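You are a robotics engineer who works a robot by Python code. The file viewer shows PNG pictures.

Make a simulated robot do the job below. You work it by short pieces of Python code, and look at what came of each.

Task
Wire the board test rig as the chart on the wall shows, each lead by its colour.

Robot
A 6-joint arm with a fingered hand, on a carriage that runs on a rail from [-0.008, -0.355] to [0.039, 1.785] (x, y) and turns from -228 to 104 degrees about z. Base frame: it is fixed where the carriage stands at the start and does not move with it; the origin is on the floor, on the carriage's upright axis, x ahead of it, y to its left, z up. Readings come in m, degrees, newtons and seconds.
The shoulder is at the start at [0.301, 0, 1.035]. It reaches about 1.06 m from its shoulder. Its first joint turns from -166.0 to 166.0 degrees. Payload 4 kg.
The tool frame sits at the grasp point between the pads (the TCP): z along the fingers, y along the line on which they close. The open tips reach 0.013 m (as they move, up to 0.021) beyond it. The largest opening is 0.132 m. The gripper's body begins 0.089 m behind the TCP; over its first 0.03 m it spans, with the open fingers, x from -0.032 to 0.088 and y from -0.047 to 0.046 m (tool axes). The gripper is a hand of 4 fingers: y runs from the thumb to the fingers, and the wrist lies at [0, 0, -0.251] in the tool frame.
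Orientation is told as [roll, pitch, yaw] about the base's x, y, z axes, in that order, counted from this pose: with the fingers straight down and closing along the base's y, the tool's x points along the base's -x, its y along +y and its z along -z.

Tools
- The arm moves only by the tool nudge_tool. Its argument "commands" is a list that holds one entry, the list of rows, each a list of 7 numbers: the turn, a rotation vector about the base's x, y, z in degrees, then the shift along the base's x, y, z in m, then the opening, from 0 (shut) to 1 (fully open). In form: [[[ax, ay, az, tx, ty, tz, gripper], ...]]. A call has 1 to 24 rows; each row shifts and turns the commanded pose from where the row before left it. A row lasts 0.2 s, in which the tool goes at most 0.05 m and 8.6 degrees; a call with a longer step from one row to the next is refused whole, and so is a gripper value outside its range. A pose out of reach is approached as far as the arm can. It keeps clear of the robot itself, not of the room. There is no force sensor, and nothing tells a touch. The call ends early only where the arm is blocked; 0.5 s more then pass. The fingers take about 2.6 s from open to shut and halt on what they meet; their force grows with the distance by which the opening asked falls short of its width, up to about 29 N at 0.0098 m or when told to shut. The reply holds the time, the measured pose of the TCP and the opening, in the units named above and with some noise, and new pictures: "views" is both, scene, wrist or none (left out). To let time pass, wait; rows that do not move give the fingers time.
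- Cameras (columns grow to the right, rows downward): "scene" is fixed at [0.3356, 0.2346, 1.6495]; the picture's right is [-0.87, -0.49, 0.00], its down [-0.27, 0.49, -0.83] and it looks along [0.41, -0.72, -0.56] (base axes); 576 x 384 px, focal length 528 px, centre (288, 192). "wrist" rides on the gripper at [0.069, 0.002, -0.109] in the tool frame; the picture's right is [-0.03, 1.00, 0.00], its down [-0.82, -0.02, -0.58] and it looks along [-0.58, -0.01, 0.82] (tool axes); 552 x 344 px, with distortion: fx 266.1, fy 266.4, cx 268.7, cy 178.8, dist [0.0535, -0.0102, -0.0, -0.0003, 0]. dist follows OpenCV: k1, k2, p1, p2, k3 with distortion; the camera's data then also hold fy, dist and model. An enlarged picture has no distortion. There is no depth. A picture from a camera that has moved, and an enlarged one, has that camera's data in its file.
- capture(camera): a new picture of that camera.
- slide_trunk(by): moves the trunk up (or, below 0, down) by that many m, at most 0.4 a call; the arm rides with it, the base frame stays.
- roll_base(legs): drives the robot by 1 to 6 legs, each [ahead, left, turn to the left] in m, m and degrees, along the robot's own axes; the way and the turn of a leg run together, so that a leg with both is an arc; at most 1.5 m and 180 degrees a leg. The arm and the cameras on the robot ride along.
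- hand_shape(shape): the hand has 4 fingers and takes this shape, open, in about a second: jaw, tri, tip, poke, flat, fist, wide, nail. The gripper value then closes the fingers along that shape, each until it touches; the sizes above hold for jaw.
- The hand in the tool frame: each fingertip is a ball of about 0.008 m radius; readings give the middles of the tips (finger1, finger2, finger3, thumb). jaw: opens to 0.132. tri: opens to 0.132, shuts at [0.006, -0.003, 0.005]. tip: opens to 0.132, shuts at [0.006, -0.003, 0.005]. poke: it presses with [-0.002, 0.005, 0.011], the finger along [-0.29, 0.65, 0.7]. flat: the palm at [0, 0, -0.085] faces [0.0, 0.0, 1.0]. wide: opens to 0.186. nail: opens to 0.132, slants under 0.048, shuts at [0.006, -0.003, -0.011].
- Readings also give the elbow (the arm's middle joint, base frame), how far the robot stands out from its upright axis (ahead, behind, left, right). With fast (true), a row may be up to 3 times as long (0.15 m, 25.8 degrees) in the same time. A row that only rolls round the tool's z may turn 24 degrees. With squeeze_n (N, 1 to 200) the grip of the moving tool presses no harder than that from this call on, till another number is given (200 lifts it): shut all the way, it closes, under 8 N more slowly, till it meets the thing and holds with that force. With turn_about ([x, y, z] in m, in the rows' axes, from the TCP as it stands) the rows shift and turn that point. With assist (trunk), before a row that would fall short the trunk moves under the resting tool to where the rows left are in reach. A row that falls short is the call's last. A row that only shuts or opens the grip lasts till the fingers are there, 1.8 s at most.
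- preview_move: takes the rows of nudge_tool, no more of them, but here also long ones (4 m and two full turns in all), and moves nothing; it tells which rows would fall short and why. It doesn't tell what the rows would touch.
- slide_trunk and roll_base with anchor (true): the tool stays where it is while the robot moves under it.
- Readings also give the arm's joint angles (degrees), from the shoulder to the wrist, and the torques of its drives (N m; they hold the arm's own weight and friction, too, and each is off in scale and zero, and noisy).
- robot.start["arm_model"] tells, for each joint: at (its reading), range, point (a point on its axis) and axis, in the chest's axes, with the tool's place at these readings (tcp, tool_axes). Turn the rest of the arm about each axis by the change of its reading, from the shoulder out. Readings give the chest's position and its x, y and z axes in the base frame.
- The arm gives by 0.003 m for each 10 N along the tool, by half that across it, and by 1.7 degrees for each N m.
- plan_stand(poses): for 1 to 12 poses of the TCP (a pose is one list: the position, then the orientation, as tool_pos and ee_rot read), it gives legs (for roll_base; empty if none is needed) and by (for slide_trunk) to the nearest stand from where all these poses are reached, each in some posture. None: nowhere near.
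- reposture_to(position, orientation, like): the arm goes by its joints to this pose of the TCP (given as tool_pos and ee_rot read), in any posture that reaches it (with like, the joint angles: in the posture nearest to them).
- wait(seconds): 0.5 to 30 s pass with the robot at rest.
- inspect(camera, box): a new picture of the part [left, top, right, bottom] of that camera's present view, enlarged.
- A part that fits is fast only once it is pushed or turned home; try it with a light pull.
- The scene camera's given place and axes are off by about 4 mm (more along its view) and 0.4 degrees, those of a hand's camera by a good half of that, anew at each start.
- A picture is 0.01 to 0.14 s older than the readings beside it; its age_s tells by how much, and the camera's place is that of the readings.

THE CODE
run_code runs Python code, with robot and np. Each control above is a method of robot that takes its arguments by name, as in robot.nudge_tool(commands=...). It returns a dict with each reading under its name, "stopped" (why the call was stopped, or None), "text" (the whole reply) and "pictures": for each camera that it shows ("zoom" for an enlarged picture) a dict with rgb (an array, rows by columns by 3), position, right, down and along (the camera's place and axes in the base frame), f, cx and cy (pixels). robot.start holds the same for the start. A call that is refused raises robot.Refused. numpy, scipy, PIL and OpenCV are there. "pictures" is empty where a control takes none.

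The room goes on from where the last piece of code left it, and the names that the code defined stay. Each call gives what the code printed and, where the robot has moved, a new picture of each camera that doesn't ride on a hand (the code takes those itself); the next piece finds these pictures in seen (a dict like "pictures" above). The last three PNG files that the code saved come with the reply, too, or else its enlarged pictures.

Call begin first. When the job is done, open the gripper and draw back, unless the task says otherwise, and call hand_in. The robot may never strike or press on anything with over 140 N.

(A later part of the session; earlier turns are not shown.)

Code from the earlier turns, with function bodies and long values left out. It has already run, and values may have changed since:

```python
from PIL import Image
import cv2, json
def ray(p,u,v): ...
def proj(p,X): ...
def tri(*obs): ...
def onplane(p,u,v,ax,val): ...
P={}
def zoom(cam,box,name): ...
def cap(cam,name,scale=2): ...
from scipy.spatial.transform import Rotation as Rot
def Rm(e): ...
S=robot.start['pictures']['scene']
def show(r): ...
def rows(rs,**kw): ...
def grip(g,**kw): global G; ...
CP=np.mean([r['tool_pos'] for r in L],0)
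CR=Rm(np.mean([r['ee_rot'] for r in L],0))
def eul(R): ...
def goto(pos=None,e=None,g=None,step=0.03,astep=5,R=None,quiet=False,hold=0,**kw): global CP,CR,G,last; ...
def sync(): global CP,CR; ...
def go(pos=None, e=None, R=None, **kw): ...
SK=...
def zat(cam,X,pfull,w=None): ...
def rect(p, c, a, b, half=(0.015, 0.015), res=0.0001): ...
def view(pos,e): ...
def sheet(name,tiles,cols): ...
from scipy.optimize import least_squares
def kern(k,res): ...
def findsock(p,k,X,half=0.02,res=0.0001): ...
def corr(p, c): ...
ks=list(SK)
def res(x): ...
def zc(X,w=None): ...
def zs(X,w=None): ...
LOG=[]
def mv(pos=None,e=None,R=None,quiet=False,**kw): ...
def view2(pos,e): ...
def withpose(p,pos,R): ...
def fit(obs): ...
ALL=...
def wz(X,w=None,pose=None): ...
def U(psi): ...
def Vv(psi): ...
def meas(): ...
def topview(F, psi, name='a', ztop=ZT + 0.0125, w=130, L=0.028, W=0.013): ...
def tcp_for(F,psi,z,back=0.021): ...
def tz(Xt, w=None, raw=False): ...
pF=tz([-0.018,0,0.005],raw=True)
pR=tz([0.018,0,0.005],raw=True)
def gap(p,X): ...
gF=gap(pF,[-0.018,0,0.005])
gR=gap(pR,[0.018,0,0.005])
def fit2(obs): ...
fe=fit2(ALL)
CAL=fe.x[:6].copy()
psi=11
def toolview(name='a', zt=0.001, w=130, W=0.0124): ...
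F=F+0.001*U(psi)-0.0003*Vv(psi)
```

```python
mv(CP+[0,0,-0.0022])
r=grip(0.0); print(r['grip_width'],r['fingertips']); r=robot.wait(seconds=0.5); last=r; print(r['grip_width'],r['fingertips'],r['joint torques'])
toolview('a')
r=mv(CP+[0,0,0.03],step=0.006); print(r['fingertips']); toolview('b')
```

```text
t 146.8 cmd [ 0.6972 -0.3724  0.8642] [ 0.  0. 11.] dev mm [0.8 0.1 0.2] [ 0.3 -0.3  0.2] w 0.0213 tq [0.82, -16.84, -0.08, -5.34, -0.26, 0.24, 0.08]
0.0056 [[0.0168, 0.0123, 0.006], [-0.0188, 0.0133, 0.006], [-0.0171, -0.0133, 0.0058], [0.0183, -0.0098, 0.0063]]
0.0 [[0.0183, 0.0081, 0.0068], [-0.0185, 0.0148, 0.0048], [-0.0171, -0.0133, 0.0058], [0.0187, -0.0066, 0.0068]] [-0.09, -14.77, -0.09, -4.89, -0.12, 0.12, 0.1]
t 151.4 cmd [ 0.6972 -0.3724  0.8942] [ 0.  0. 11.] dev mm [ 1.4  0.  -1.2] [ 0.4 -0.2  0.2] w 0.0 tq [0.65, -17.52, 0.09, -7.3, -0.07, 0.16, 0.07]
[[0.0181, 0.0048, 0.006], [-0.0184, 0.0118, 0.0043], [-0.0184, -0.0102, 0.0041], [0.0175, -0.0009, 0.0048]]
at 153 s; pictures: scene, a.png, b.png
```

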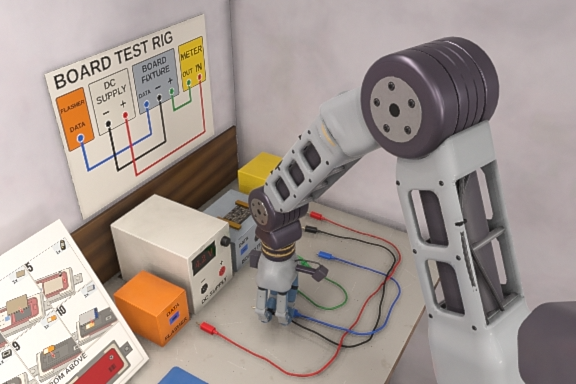

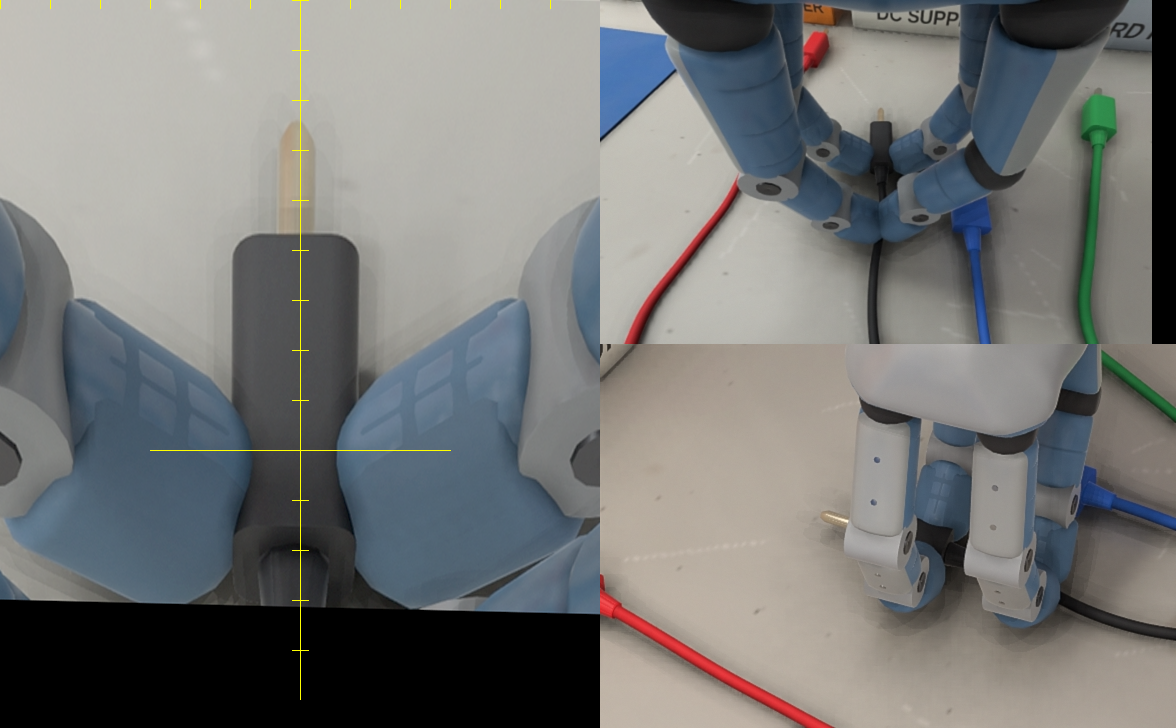

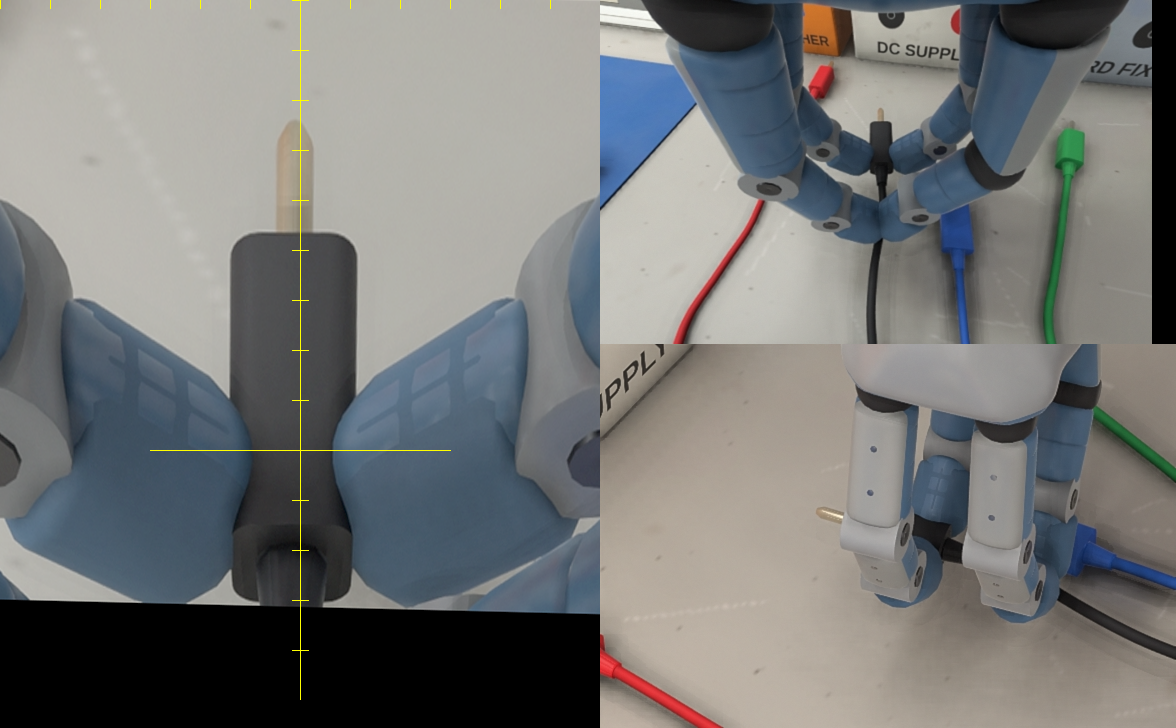

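```python
so=[]
for nm,kk in (('e',['flash','sup-']),('f',['data','fix-','fix+','out','in']),('s1',['sup+'])):
    for k in kk:
        uv,Y=findsock(P[nm],k,SK[k],half=0.03); so.append((P[nm],k,uv)); print(k,uv,(Y-SK[k])*1000)
def res(x): return np.r_[np.ravel([(proj(corr(p,x),SK[k])-uv)/p['f']*1.2/0.0005 for p,k,uv in so]),x[:3]/0.005,x[3:]/0.007]
fs=least_squares(res,np.zeros(6),x_scale=0.001); SCAL=fs.x; print(SCAL,(fs.fun[:-6]*0.5).round(1))
def zs(X,w=None): return corr(zat('scene',X,corr(S,SCAL),w),SCAL)
YAW=-1.3
tip_t=np.array([-0.054,0.0005,0.004])
def place(k,gap,dy=0,dz=0,**kw):
    X=SK[k]-gap*U(YAW)+dy*Vv(YAW)+[0,0,dz]; return mv(X-CR@tip_t,**kw)
mv([0.73,-0.36,0.905],[0,0,YAW],step=0.012,astep=3); place('sup-',0.02,step=0.012)
def look(k,name='a'):
    pos,R=meas(); X=(pos+R@tip_t)*0.6+SK[k]*0.4-0.004*U(YAW)
    pw=wz(X,None,(pos,R)); ps=zs(X)
    a=Image.fromarray(pw['rgb'][::-1,::-1]).resize((1104,694),Image.BICUBIC); a.save(name+'w.png')
    b=Image.fromarray(ps['rgb']).resize((1152,768),Image.BICUBIC); b.save(name+'s.png'); return pw,ps
pw,ps=look('sup-')
```

```text
flash [177.333  287.6948] [ 0.   -0.85  9.35]
sup- [356.4914 112.3465] [ 0.   -0.65  9.45]
data [133.5306 328.2796] [ 0.   -0.95  8.45]
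fix- [212.1869 251.4862] [ 0.   -1.05  8.25]
fix+ [285.9575 179.2808] [ 0.   -0.15  8.75]
out [387.4601  79.8858] [0.   0.15 9.15]
in [451.1839  17.4396] [0.   0.35 9.15]
sup+ [253.2841 236.2313] [  0.    -2.25 -19.25]
[ 0.0074 -0.008  -0.0002 -0.0109 -0.0058  0.0048] [  1.2   5.1   0.7   4.4  -0.    2.7  -0.2   2.2   0.3   1.7   0.3   1.2
   0.4   0.7  -2.7 -18.1]
t 157.2 cmd [ 0.73  -0.36   0.905] [ 0.   0.  -1.3] dev mm [ 2.3 -1.4  1.9] [0.1 0.1 0.2] w 0.0 tq [1.04, -18.31, 0.17, -7.12, 0.03, -0.02, 0.05]
t 158.7 cmd [ 0.7823 -0.3506  0.8984] [ 0.   0.  -1.3] dev mm [ 1.8  0.5 -0.3] [0.1 0.1 0.4] w 0.0 tq [0.89, -20.78, -0.06, -7.64, 0.05, -0.02, 0.02]
at 159 s; pictures: scene, aw.png, as.png
```

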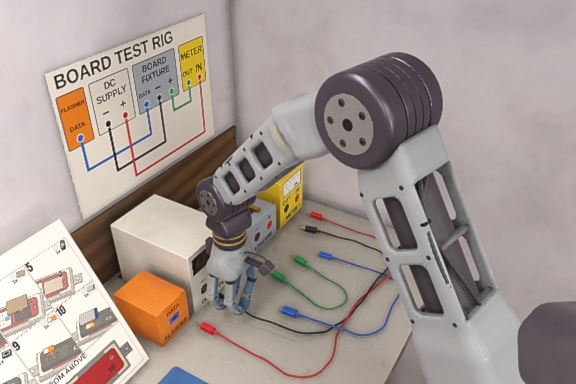

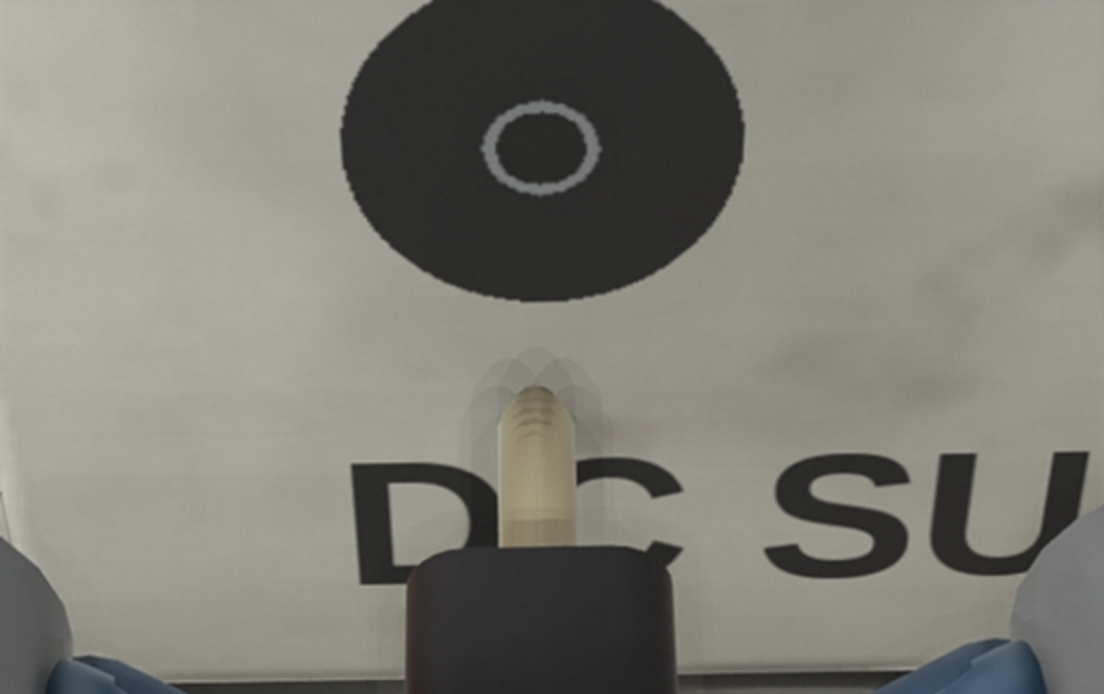

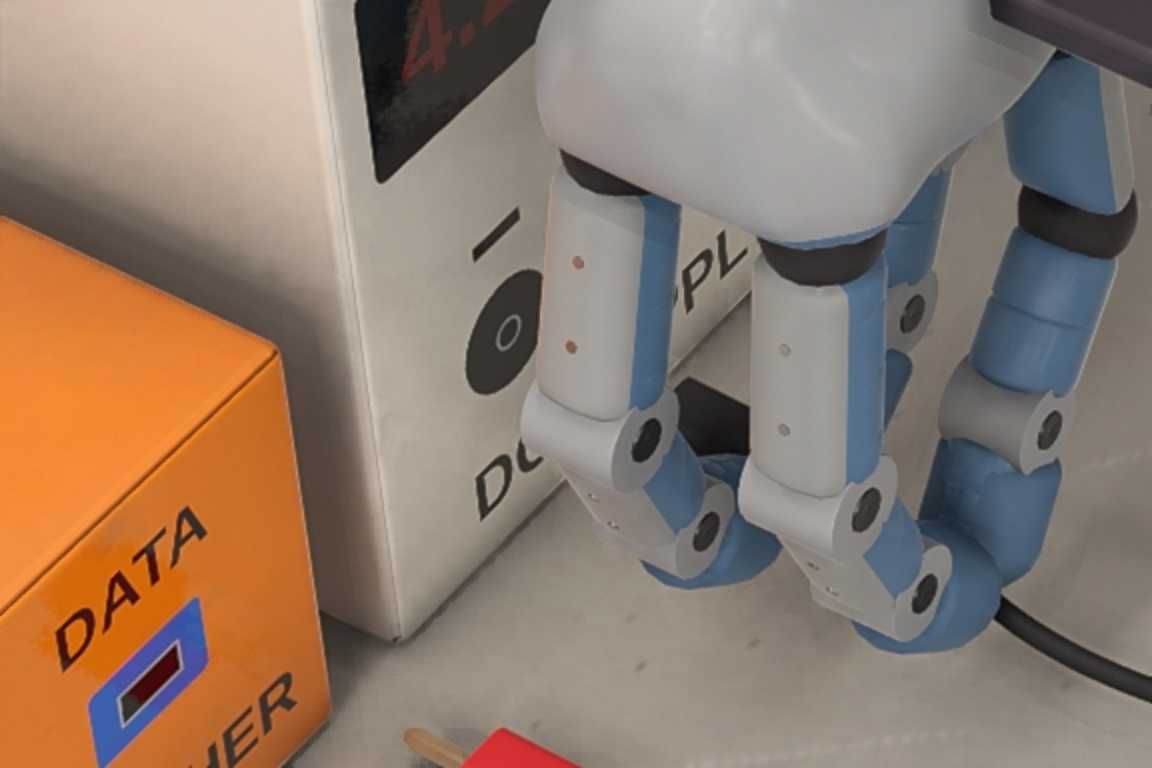

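```python
so=so[:-1]
def res(x): return np.r_[np.ravel([(proj(corr(p,x),SK[k])-uv)/p['f']*1.2/0.0005 for p,k,uv in so]),x[:3]/0.005,x[3:]/0.007]
fs=least_squares(res,np.zeros(6),x_scale=0.001); SCAL=fs.x; print(SCAL,(fs.fun[:-6]*0.5).round(1))
mv([0.775,-0.352,0.90],[0,0,35],step=0.012,astep=4)
def pair(name='a'):
    pos,R=meas(); pw=wz(pos+R@[-0.038,0,0.005],None,(pos,R)); ps=zs(pos+R@[-0.03,0,0.0])
    Image.fromarray(pw['rgb']).resize((1104,694),Image.BICUBIC).save(name+'w.png')
    Image.fromarray(ps['rgb']).resize((1152,768),Image.BICUBIC).save(name+'s.png'); return pw,ps
pw,ps=pair()
```

```text
[ 0.0001  0.0029  0.     -0.0034 -0.0003 -0.0031] [ 0.2 -0.   0.1  0.2 -0.3 -0.1 -0.4 -0.1  0.1 -0.1  0.2  0.1  0.2  0.1]
t 161.1 cmd [ 0.775 -0.352  0.9  ] [ 0.  0. 35.] dev mm [2.1 0.5 0.4] [0.2 0.1 0.1] w 0.0 tq [0.58, -20.27, -0.18, -7.48, -0.11, 0.12, 0.03]
at 161 s; pictures: scene, aw.png, as.png
```

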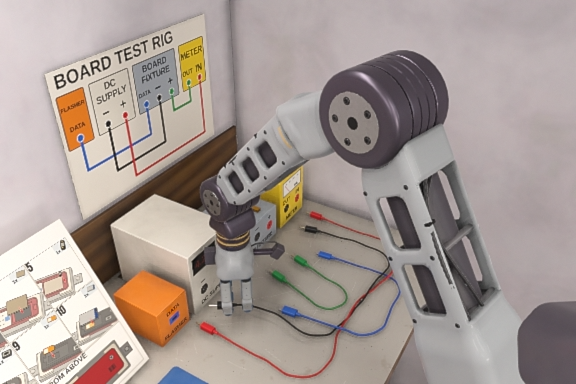

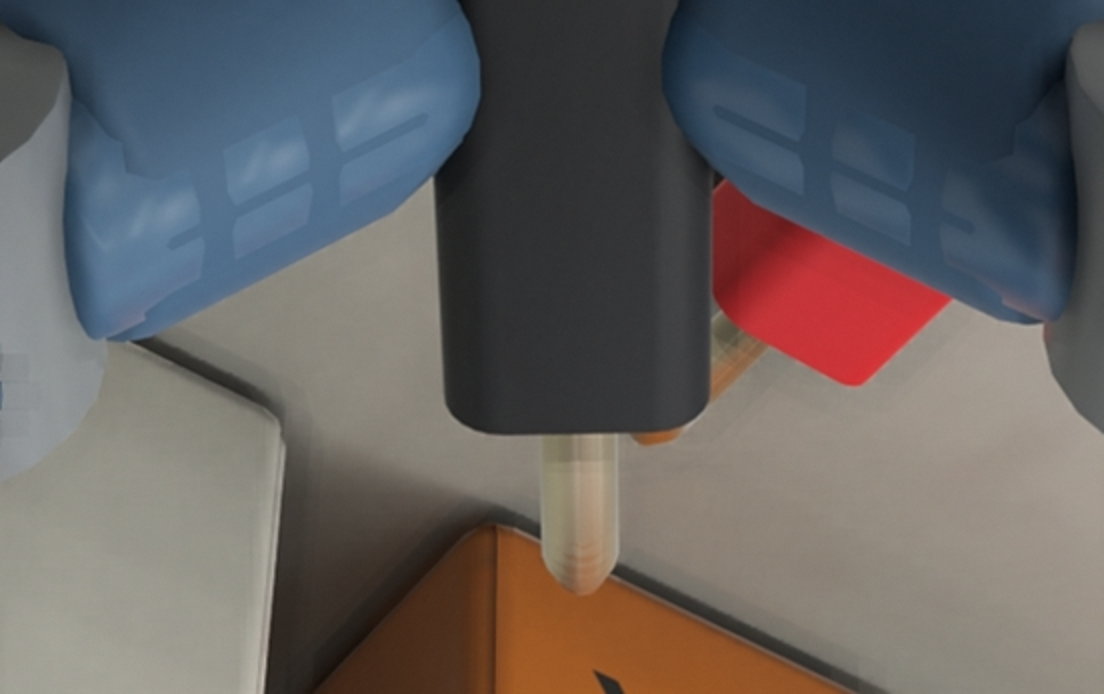

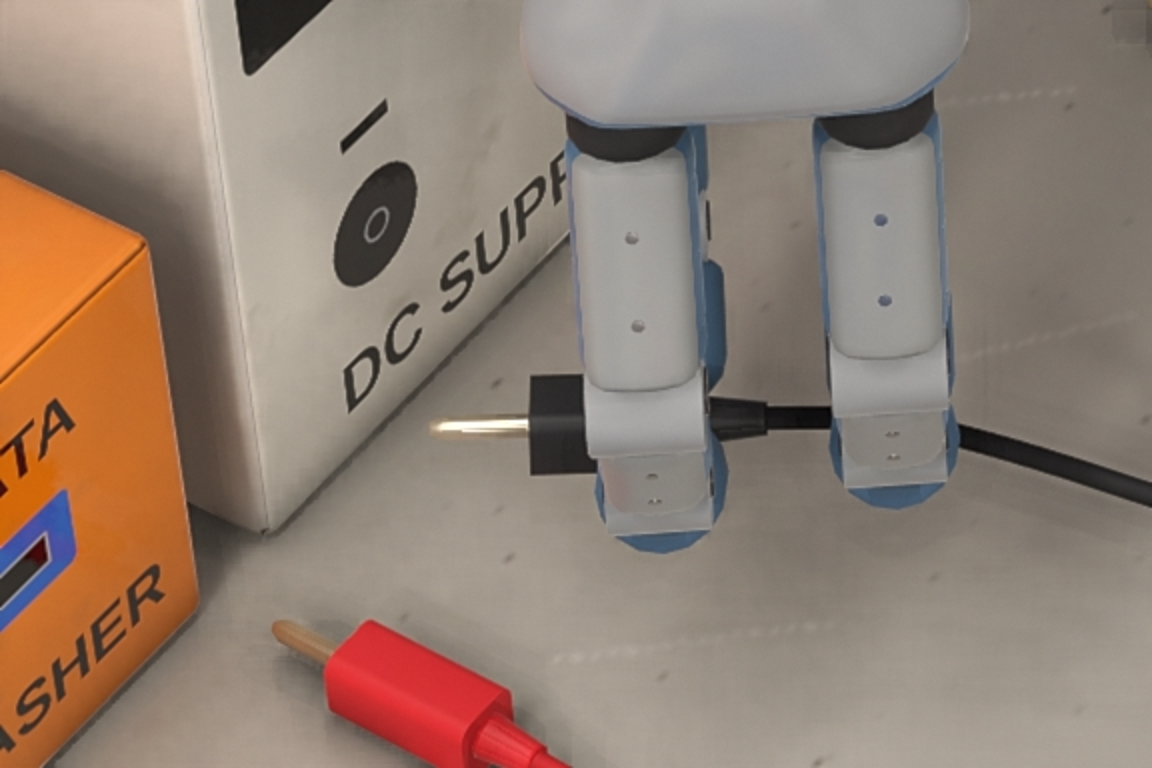

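```python
pos,R=meas()
def totool(p):
    pos,R=meas(); q=dict(p); q['position']=R.T@(p['position']-pos)
    for k in('right','down','along'): q[k]=R.T@p[k]
    return q
tw,ts=totool(pw),totool(ps)
print('tip',tri((tw,582/2,590/2),(ts,431/2,428/2)))
for n,uv in dict(tip=(431,428),base=(529,425),relief=(766,418),cable=(830,417),cable2=(962,437)).items(): print(n,onplane(ts,uv[0]/2,uv[1]/2,1,0.0007))
print('balls',onplane(ts,662/2,492/2,1,0.0145),onplane(ts,895/2,445/2,1,0.008))
for x in(-0.052,-0.053,-0.054,-0.055): print(onplane(tw,582/2,590/2,0,x))
for x in(-0.037,-0.038,-0.039): print(onplane(tw,578/2,434/2,0,x))
```

```text
tip (array([-0.0549,  0.0009,  0.0055]), [0.0006, 0.0006])
tip [-0.0546  0.0007  0.0064]
base [-0.039   0.0007  0.0073]
relief [-0.0009  0.0007  0.0095]
cable [0.0094 0.0007 0.0103]
cable2 [0.0306 0.0007 0.017 ]
balls [-0.0179  0.0145  0.0103] [0.0197 0.008  0.0102]
[-0.052   0.0007  0.0022]
[-0.053   0.0007  0.0032]
[-0.054   0.0006  0.0041]
[-0.055   0.0006  0.005 ]
[-0.037   0.0007 -0.0018]
[-0.038   0.0007 -0.0008]
[-0.039   0.0007  0.0002]
at 161 s; pictures: none, as the robot has not moved
```

```python
tip_t=np.array([-0.0545,0.0007,0.0048])
def err(k):
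    # socket minus tip, in (along, left, up), mm
    pos,R=meas(); p=wz(SK[k]-0.003*U(YAW),None,(pos,R)); uv,Y=findsock(p,k,SK[k],half=0.016)
    d=Y-(pos+R@tip_t); return np.array([d@U(YAW),d@Vv(YAW),d[2]])*1000,p
def wpic(p,name='a',marks=()):
    im=cv2.resize(p['rgb'],None,fx=2,fy=2,interpolation=cv2.INTER_CUBIC)
    for X in marks:
        u,v=proj(p,X)*2; cv2.drawMarker(im,(int(u),int(v)),(0,255,255),cv2.MARKER_CROSS,14,1)
    Image.fromarray(im[::-1,::-1]).save(name+'.png')
mv([0.778,-0.3507,0.899],[0,0,YAW],step=0.012,astep=4); place('sup-',0.010,step=0.005)
e,p=err('sup-'); print(e)
mv(CP+(e[0]-5)/1000*U(YAW)+e[1]/1000*Vv(YAW)+[0,0,e[2]/1000]); e,p=err('sup-'); print(e)
pos,R=meas(); wpic(p,marks=[pos+R@tip_t])
```

```text
t 163.5 cmd [ 0.778  -0.3507  0.899 ] [ 0.   0.  -1.3] dev mm [ 1.2 -1.   1.2] [0.1 0.1 0.1] w 0.0 tq [0.55, -20.25, 0.01, -7.37, -0.03, -0.03, 0.02]
t 164.5 cmd [ 0.7918 -0.351   0.8992] [ 0.   0.  -1.3] dev mm [ 2.1 -0.2  0.2] [0.1 0.2 0.2] w 0.0 tq [0.84, -19.99, 0.14, -7.87, -0.01, -0.03, 0.02]
[ 7.9285 -0.1364  0.0145]
t 165.2 cmd [ 0.7947 -0.3512  0.8992] [ 0.   0.  -1.3] dev mm [ 2.1  0.6 -0.3] [0.1 0.1 0.2] w 0.0 tq [0.31, -20.67, -0.13, -8.02, -0.02, 0.1, 0.08]
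[5.0138 0.0977 0.0194]
at 165 s; pictures: scene, a.png
```

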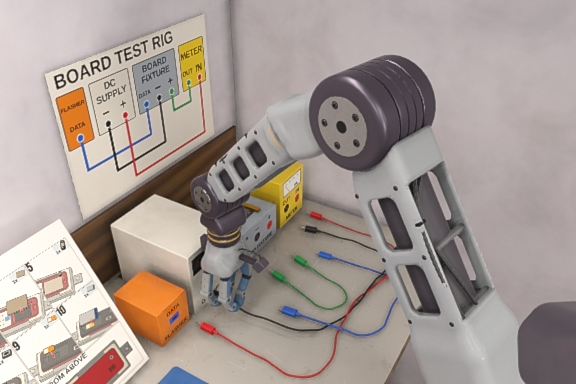

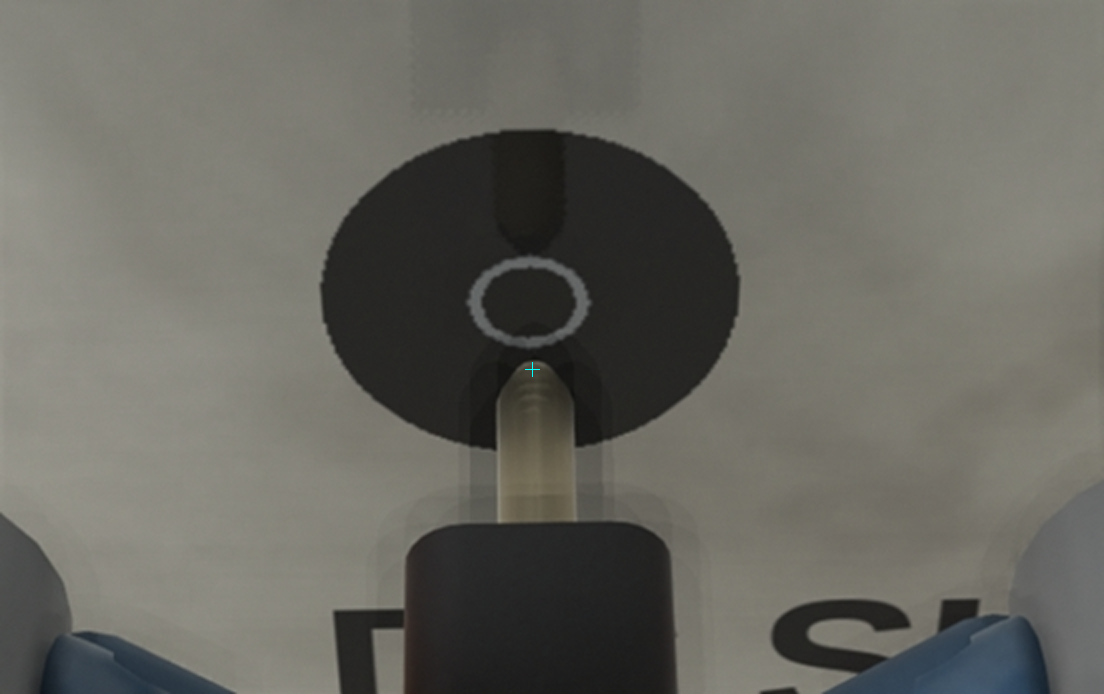

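```python
def crop(p,X,w=260,h=300):
    u,v=proj(p,X); M=np.float32([[1,0,w/2-u],[0,1,h/2-v]]); return cv2.warpAffine(p['rgb'],M,(w,h))[::-1,::-1].copy()
def feed(k,n,d=0.002,dz=0,lim=1.6,name='a',t0=None):
    T=[]; t0=np.array(last['joint torques']) if t0 is None else t0
    for i in range(n):
        r=mv(CP+d*U(YAW)+[0,0,dz],quiet=True); pos,R=meas(); dt=np.array(r['joint torques'])-t0
        dep=(pos+R@tip_t-SK[k])@U(YAW)*1000; dc=(CP+CR@tip_t-SK[k])@U(YAW)*1000
        print(f'depth cmd {dc:.1f} read {dep:.1f}','dev',(LOG[-1][1]*1000).round(1),LOG[-1][2].round(1),'dtq',dt.round(2))
        X=pos+R@(tip_t+[0.008,0,0]); p=wz(X,None,(pos,R)); t=crop(p,X); cv2.putText(t,f'{dc:.1f}',(2,16),0,0.6,(0,255,255)); T.append(t)
        if abs(dt[5])>lim: print('force limit'); break
    sheet(name,T,min(5,len(T)))
TQ0=np.array(last['joint torques']); feed('sup-',5,t0=TQ0,lim=1.0)
```

```text
depth cmd -5.1 read -4.1 dev [ 1.  -0.   1.4] [0.1 0.1 0.2] dtq [-0.3  -0.75 -0.01  0.67 -0.07 -0.14  0.03]
depth cmd -3.1 read -0.9 dev [ 2.2 -0.9  1.2] [0.1 0.1 0.2] dtq [-0.12  0.07  0.07  0.01 -0.1   0.01  0.03]
depth cmd -1.1 read 1.9 dev [ 3.  -0.3  0.7] [0.1 0.1 0.2] dtq [-0.01 -0.4   0.17 -0.03 -0.03  0.04 -0.01]
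depth cmd 0.9 read 1.0 dev [ 0.1 -0.9  0.7] [0.1 0.1 0.2] dtq [ 0.3  -0.78  0.16 -0.12  0.    0.02 -0.05]
depth cmd 2.9 read 3.7 dev [ 0.8 -0.5  0.1] [0.1 0.1 0.2] dtq [-0.31 -0.93 -0.03 -0.48 -0.02 -0.46  0.  ]
at 169 s; pictures: scene, a.png
```

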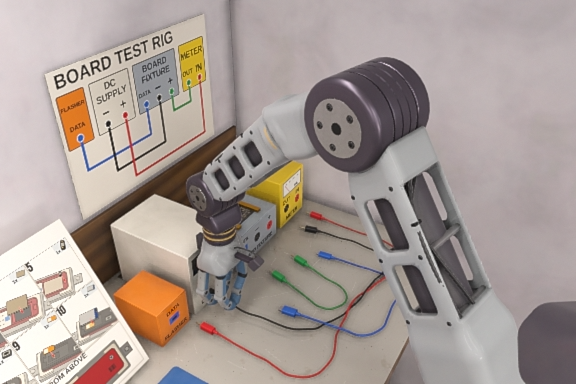

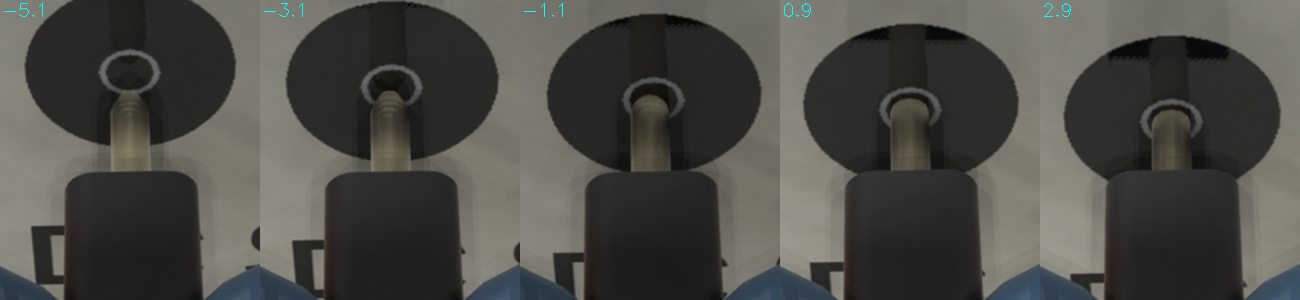

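```python
feed('sup-',6,dz=0.0002,t0=TQ0,lim=3.0)
```

```text
depth cmd 4.9 read 5.5 dev [ 0.6 -1.1 -0.2] [0.1 0.2 0.2] dtq [-0.71 -0.95 -0.07 -1.68  0.09 -1.    0.01]
depth cmd 6.9 read 6.0 dev [-0.9  1.1 -0.7] [0.1 0.2 0.1] dtq [-1.1  -0.4   0.1  -2.08  0.29 -1.18 -0.01]
depth cmd 8.9 read 8.7 dev [-0.2  0.6  0.3] [0.1 0.2 0.1] dtq [-1.29 -0.68 -0.15 -2.31  0.35 -1.25 -0.04]
depth cmd 10.9 read 8.5 dev [-2.3  1.4  0.7] [0.  0.3 0. ] dtq [-2.31 -1.37  0.09 -3.18  0.59 -1.83 -0.08]
depth cmd 12.9 read 9.5 dev [-3.4  0.6 -0.2] [ 0.4  0.3 -0.2] dtq [-2.54 -1.2   0.02 -4.82  0.81 -3.02 -0.09]
force limit
at 172 s; pictures: scene, a.png
```

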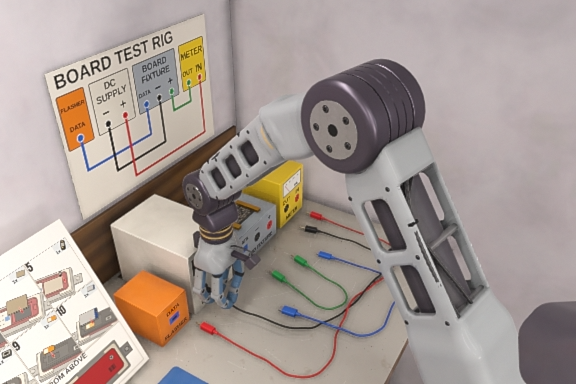

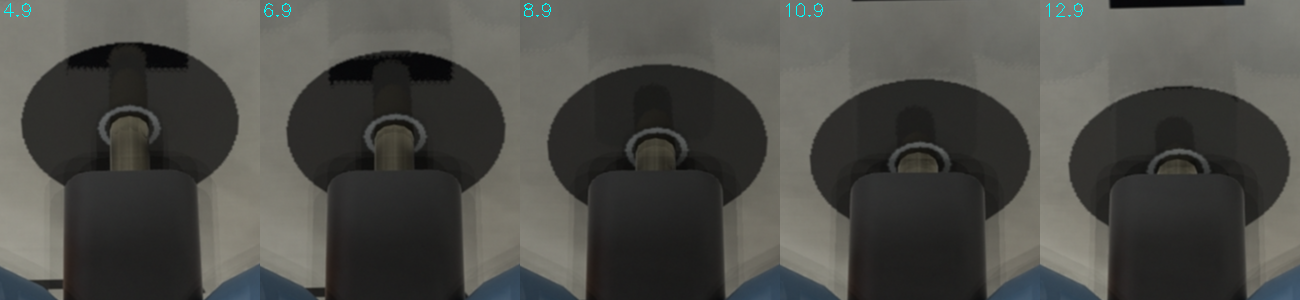

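```python
AM=robot.start['arm_model']
def jac(r,X):
    q=np.array(r['joint angles'])-AM['at']; Rc=np.array(r['chest axes']).T; pc=np.array(r['chest position'])
    Rr=np.eye(3); t=np.zeros(3); J=[]
    for i in range(7):
        a=np.array(AM['axis'][i]); p=np.array(AM['point'][i])
        if not a.any(): J.append(np.zeros(3)); continue
        a=a/np.linalg.norm(a); aw=Rr@a; pw=Rr@p+t
        J.append(np.cross(Rc@aw,X-(Rc@pw+pc)))
        Q=Rot.from_rotvec(aw*np.radians(q[i])).as_matrix(); t=Q@(t-pw)+pw; Rr=Q@Rr
    return np.array(J)
def force(t0,r=None):
    r=r or last; pos,R=np.array(r['tool_pos']),Rm(r['ee_rot']); J=jac(r,pos+R@[-0.035,0,0.005]); w=1/np.array([0.4,0.5,9,0.4,0.1,0.12,0.05])
    return np.linalg.lstsq(J*w[:,None],(np.array(r['joint torques'])-t0)*w,rcond=None)[0]
print('force by hand',force(TQ0),last['fingertips'])
pos,R=meas(); p=zs(pos+R@[-0.03,0,-0.07],130); Image.fromarray(p['rgb']).resize((1152,768),Image.BICUBIC).save('a.png'); toolview('b')
```

```text
force by hand [12.4795  1.4521 -1.3825] [[0.0181, 0.0048, 0.006], [-0.0184, 0.0118, 0.0043], [-0.0184, -0.0102, 0.0041], [0.0175, -0.0009, 0.0048]]
at 172 s; pictures: a.png, b.png
```

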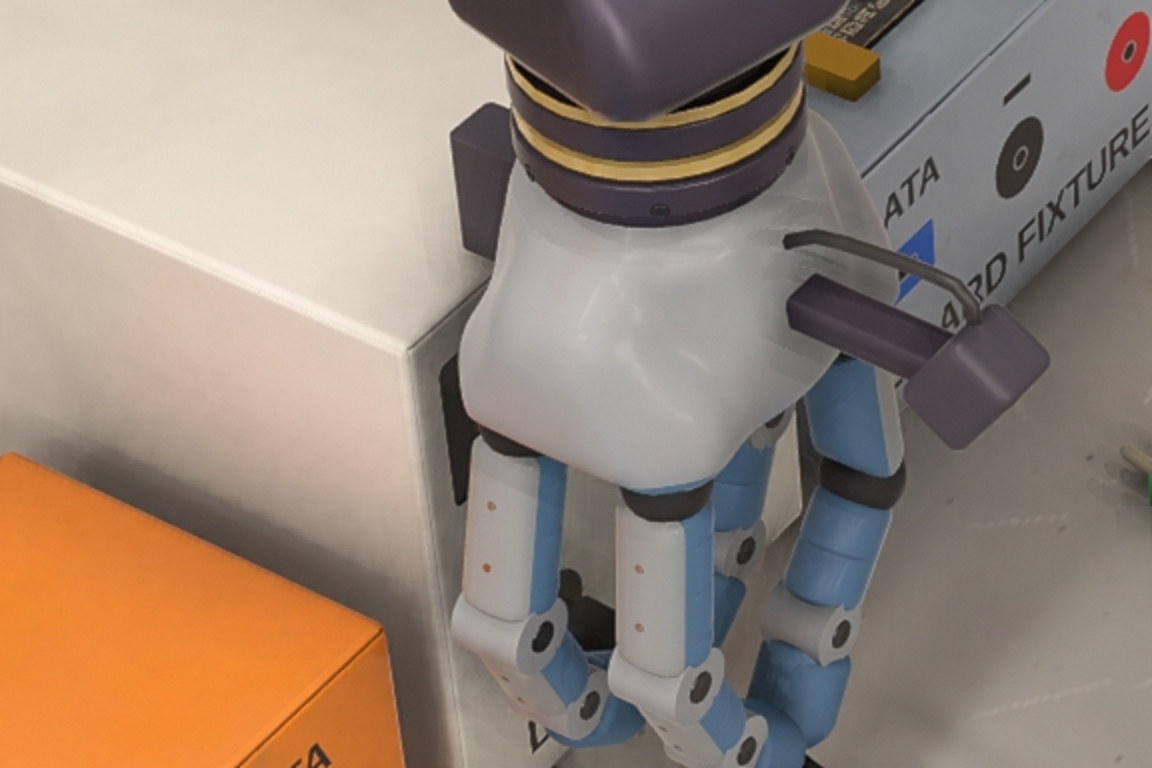

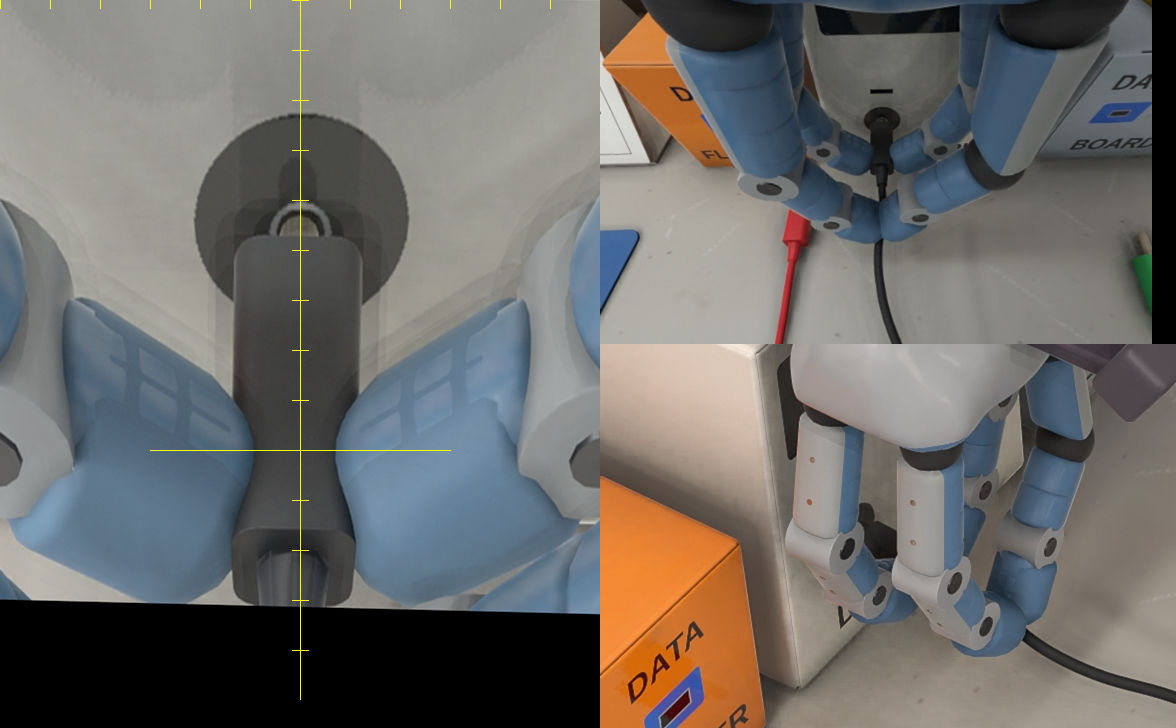

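```python
def feed(k,n,d=0.002,dz=0,dy=0,lim=10,name='a',maxdep=99):
    T=[]
    for i in range(n):
        r=mv(CP+d*U(YAW)+dy*Vv(YAW)+[0,0,dz],quiet=True); pos,R=meas(); Fo=force(TQ0)
        dep=(pos+R@tip_t-SK[k])@U(YAW)*1000; dc=(CP+CR@tip_t-SK[k])@U(YAW)*1000
        print(f'depth cmd {dc:.1f} read {dep:.1f}','dev',(LOG[-1][1]*1000).round(1),LOG[-1][2].round(1),'F',Fo.round(1))
        X=pos+R@(tip_t*[0,1,1]+[-0.044,0,0]); p=wz(X,None,(pos,R)); t=crop(p,X); cv2.putText(t,f'{dc:.1f}',(2,16),0,0.6,(0,255,255)); T.append(t)
        if abs(Fo[0])>lim or dep>maxdep: print('limit'); break
    sheet(name,T,min(5,len(T)))
feed('sup-',7,d=0.0015,lim=23,maxdep=17)
```

```text
depth cmd 14.4 read 9.8 dev [-4.5  0.7 -0.1] [ 0.4  0.4 -0.1] F [15.2  2.1 -1.4]
depth cmd 15.9 read 12.8 dev [-3.   2.4  0.5] [ 0.4  0.4 -0.1] F [16.5  2.1 -1.6]
depth cmd 17.4 read 14.2 dev [-3.1  1.5  1.1] [ 0.4  0.3 -0.3] F [13.4  2.5 -1.5]
depth cmd 18.9 read 16.5 dev [-2.4  0.4  1.3] [ 0.4  0.2 -0.3] F [12.1  1.5 -1.3]
depth cmd 20.4 read 16.9 dev [-3.5  0.5  1. ] [ 0.3  0.3 -0.1] F [13.9  1.  -1. ]
depth cmd 21.9 read 17.1 dev [-4.8  0.5  1. ] [ 0.5  0.4 -0. ] F [16.3  1.4 -0.6]
limit
at 176 s; pictures: scene, a.png
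```

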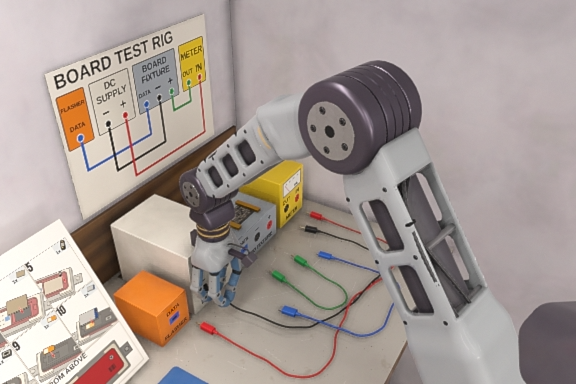

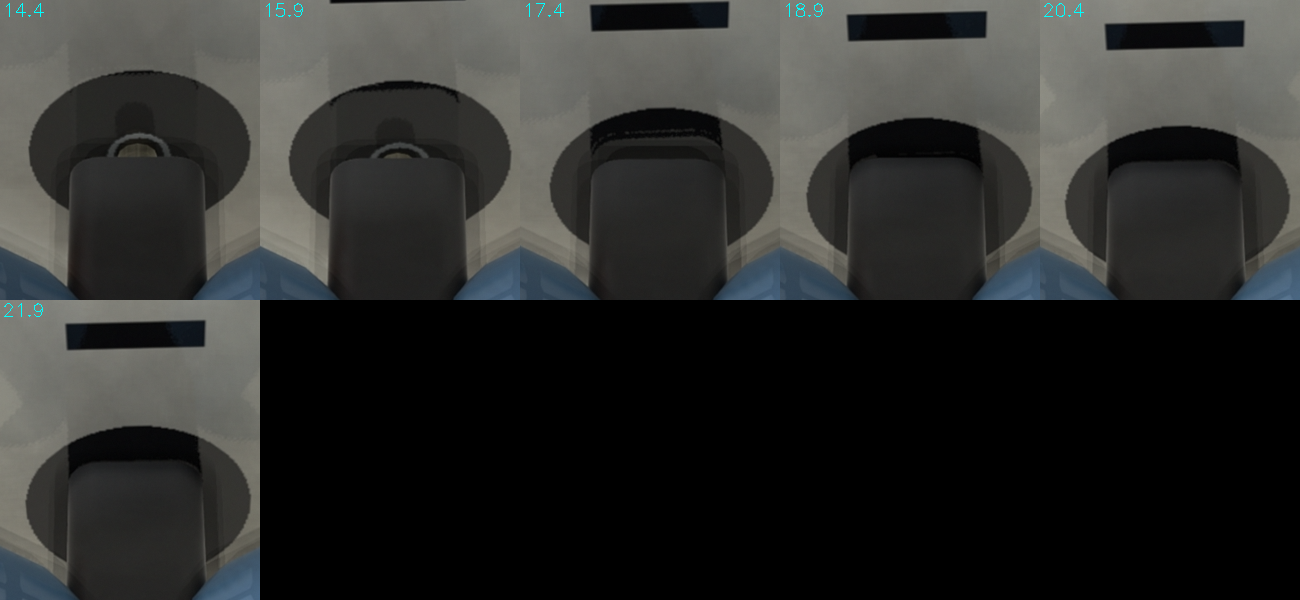

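```python
feed('sup-',1,d=0.0015,lim=23,name='x')
feed('sup-',5,d=-0.002,lim=30)
```

```text
depth cmd 23.4 read 17.3 dev [-6.   0.5  1. ] [ 0.5  0.6 -0.1] F [22.   1.9 -1.6]
depth cmd 21.4 read 17.2 dev [-4.2  0.6  1. ] [ 0.3  0.4 -0.2] F [17.4  2.3 -0.8]
depth cmd 19.4 read 17.0 dev [-2.4  0.5  1.1] [ 0.4  0.3 -0.2] F [13.7  2.7 -0.4]
depth cmd 17.4 read 16.8 dev [-0.6  0.3  0.8] [ 0.4  0.1 -0. ] F [ 9.1  1.7 -0.6]
depth cmd 15.4 read 16.4 dev [1.  0.2 1.1] [ 0.4 -0.  -0. ] F [1.8 0.5 2. ]
depth cmd 13.4 read 16.2 dev [2.8 0.5 1.1] [ 0.2 -0.1  0. ] F [-3.4  1.1  2.1]
at 179 s; pictures: scene, x.png, a.png
```

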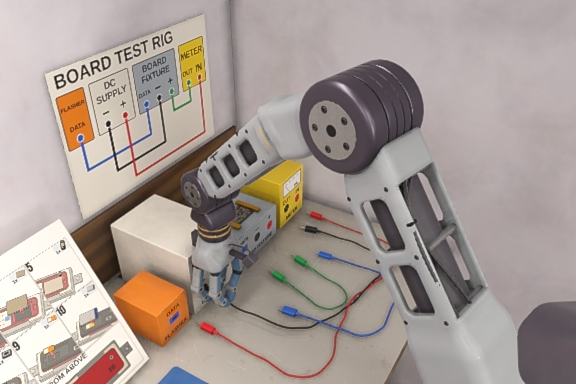

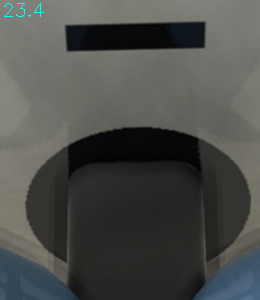

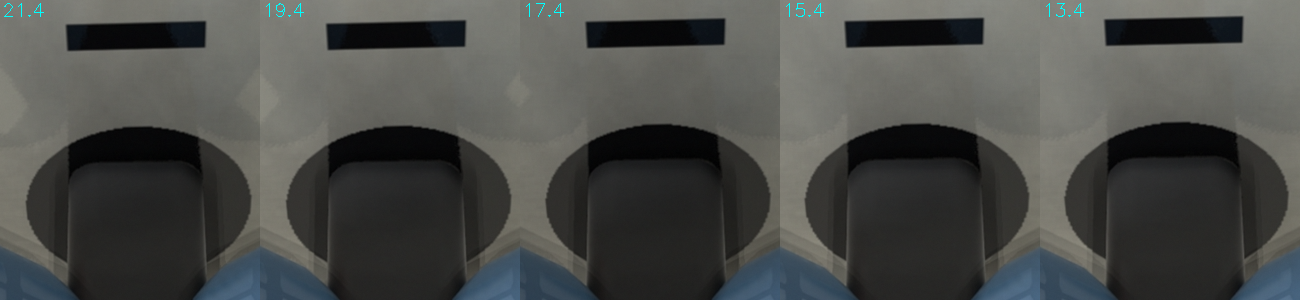

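```python
def release(g=0.19):
    global last
    r=grip(g); last=robot.wait(seconds=0.7); print('w',last['grip_width'])
    mv(CP-0.004*U(YAW),quiet=True); mv(CP-0.016*U(YAW)+[0,0,0.03],step=0.008)
mv(CP+0.003*U(YAW)); release()
mv([0.77,-0.40,0.97],[0,0,YAW],step=0.02)
p=zs(SK['sup-']-[0.02,0,0]); Image.fromarray(p['rgb']).resize((1152,768),Image.BICUBIC).save('a.png')
def wfull(name='c'):
    p=robot.capture(camera='wrist')['pictures']['wrist']; Image.fromarray(p['rgb'][::-1,::-1]).resize((1104,688),Image.BICUBIC).save(name+'.png'); return corr(withpose(p,*meas()),CAL)
pf=wfull()
```

```text
t 179.6 cmd [ 0.8182 -0.3518  0.9002] [ 0.   0.  -1.3] dev mm [0.1 0.6 0.6] [ 0.4 -0.  -0.2] w 0.0 tq [-0.47, -21.85, 0.01, -8.46, 0.39, -0.62, -0.02]
w 0.0267
t 183.6 cmd [ 0.7982 -0.3513  0.9302] [ 0.   0.  -1.3] dev mm [-0.  -0.4 -1.2] [ 0.4 -0.1 -0.1] w 0.0267 tq [0.56, -20.17, -0.05, -8.28, -0.11, 0.2, 0.05]
t 185.0 cmd [ 0.77 -0.4   0.97] [ 0.   0.  -1.3] dev mm [ 0.6 -1.6  0.3] [ 0.4 -0.1 -0.1] w 0.0267 tq [0.08, -19.68, -0.09, -8.28, -0.16, 0.15, 0.09]
at 185 s; pictures: scene, a.png, c.png
```

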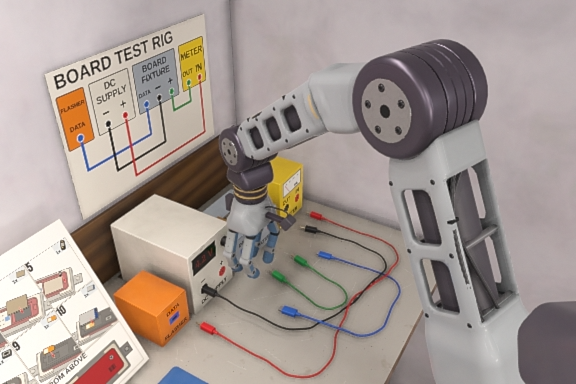

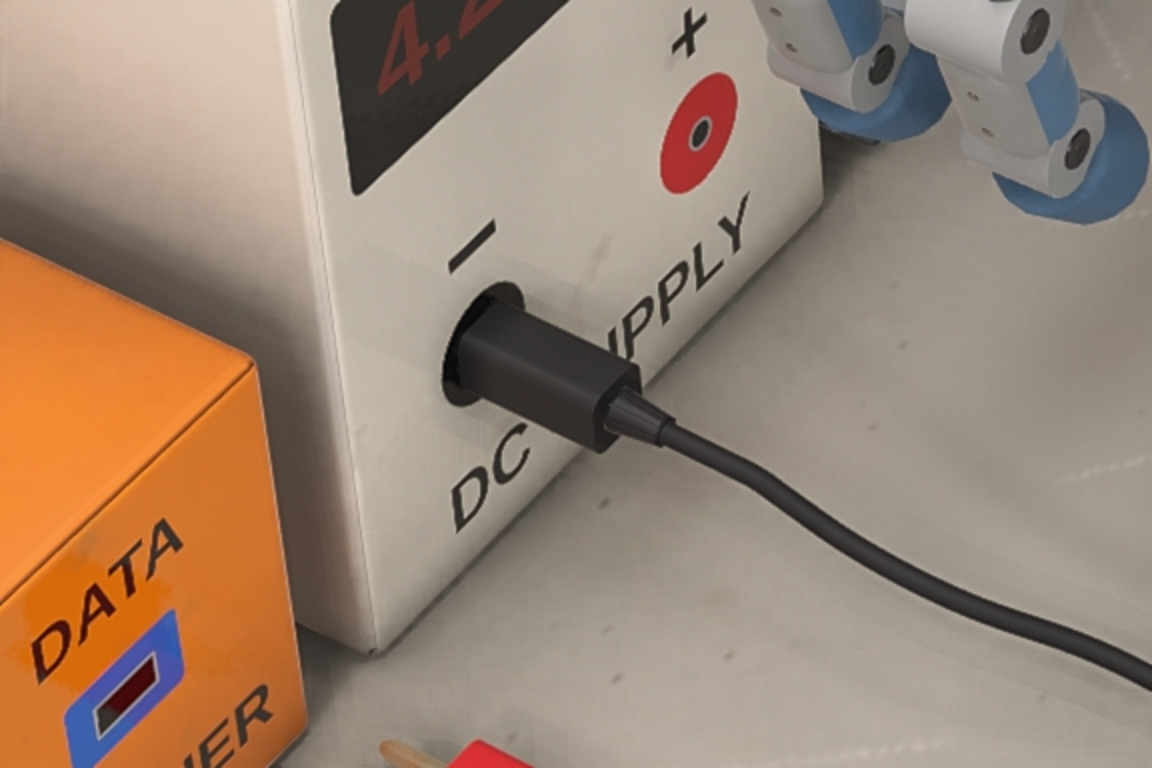

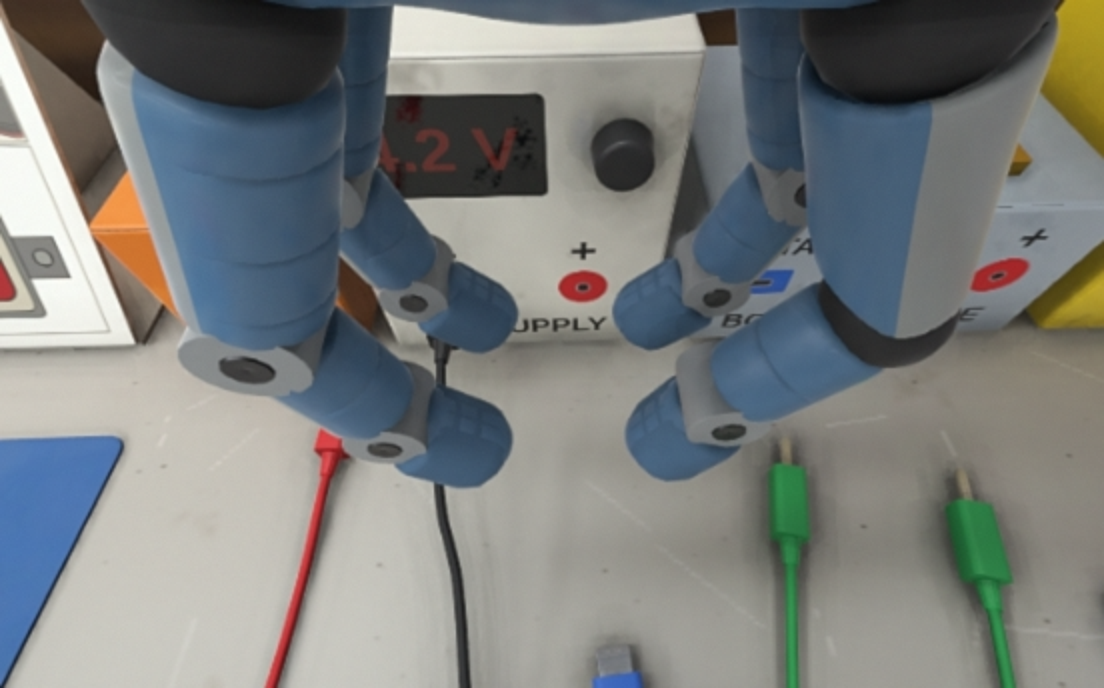

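```python
F=np.array([0.824,-0.303,0]); psi=-12
mv([0.775,-0.295,0.95],[0,0,psi],g=0.17); mv(tcp_for(F,psi,0.895),step=0.015); topview(F,psi,W=0.0124)
```

```text
t 186.6 cmd [ 0.775 -0.295  0.95 ] [  0.   0. -12.] dev mm [0.7 0.3 2.3] [ 0.1 -0.1  0.1] w 0.0218 tq [0.07, -18.62, 0.03, -8.1, -0.03, -0.01, 0.08]
t 187.8 cmd [ 0.7859 -0.2949  0.895 ] [  0.   0. -12.] dev mm [-1.1  2.1  2. ] [ 0.1 -0.   0.1] w 0.0218 tq [0.21, -19.89, -0.29, -7.62, -0.05, 0.03, 0.09]
at 188 s; pictures: scene, a.png
```

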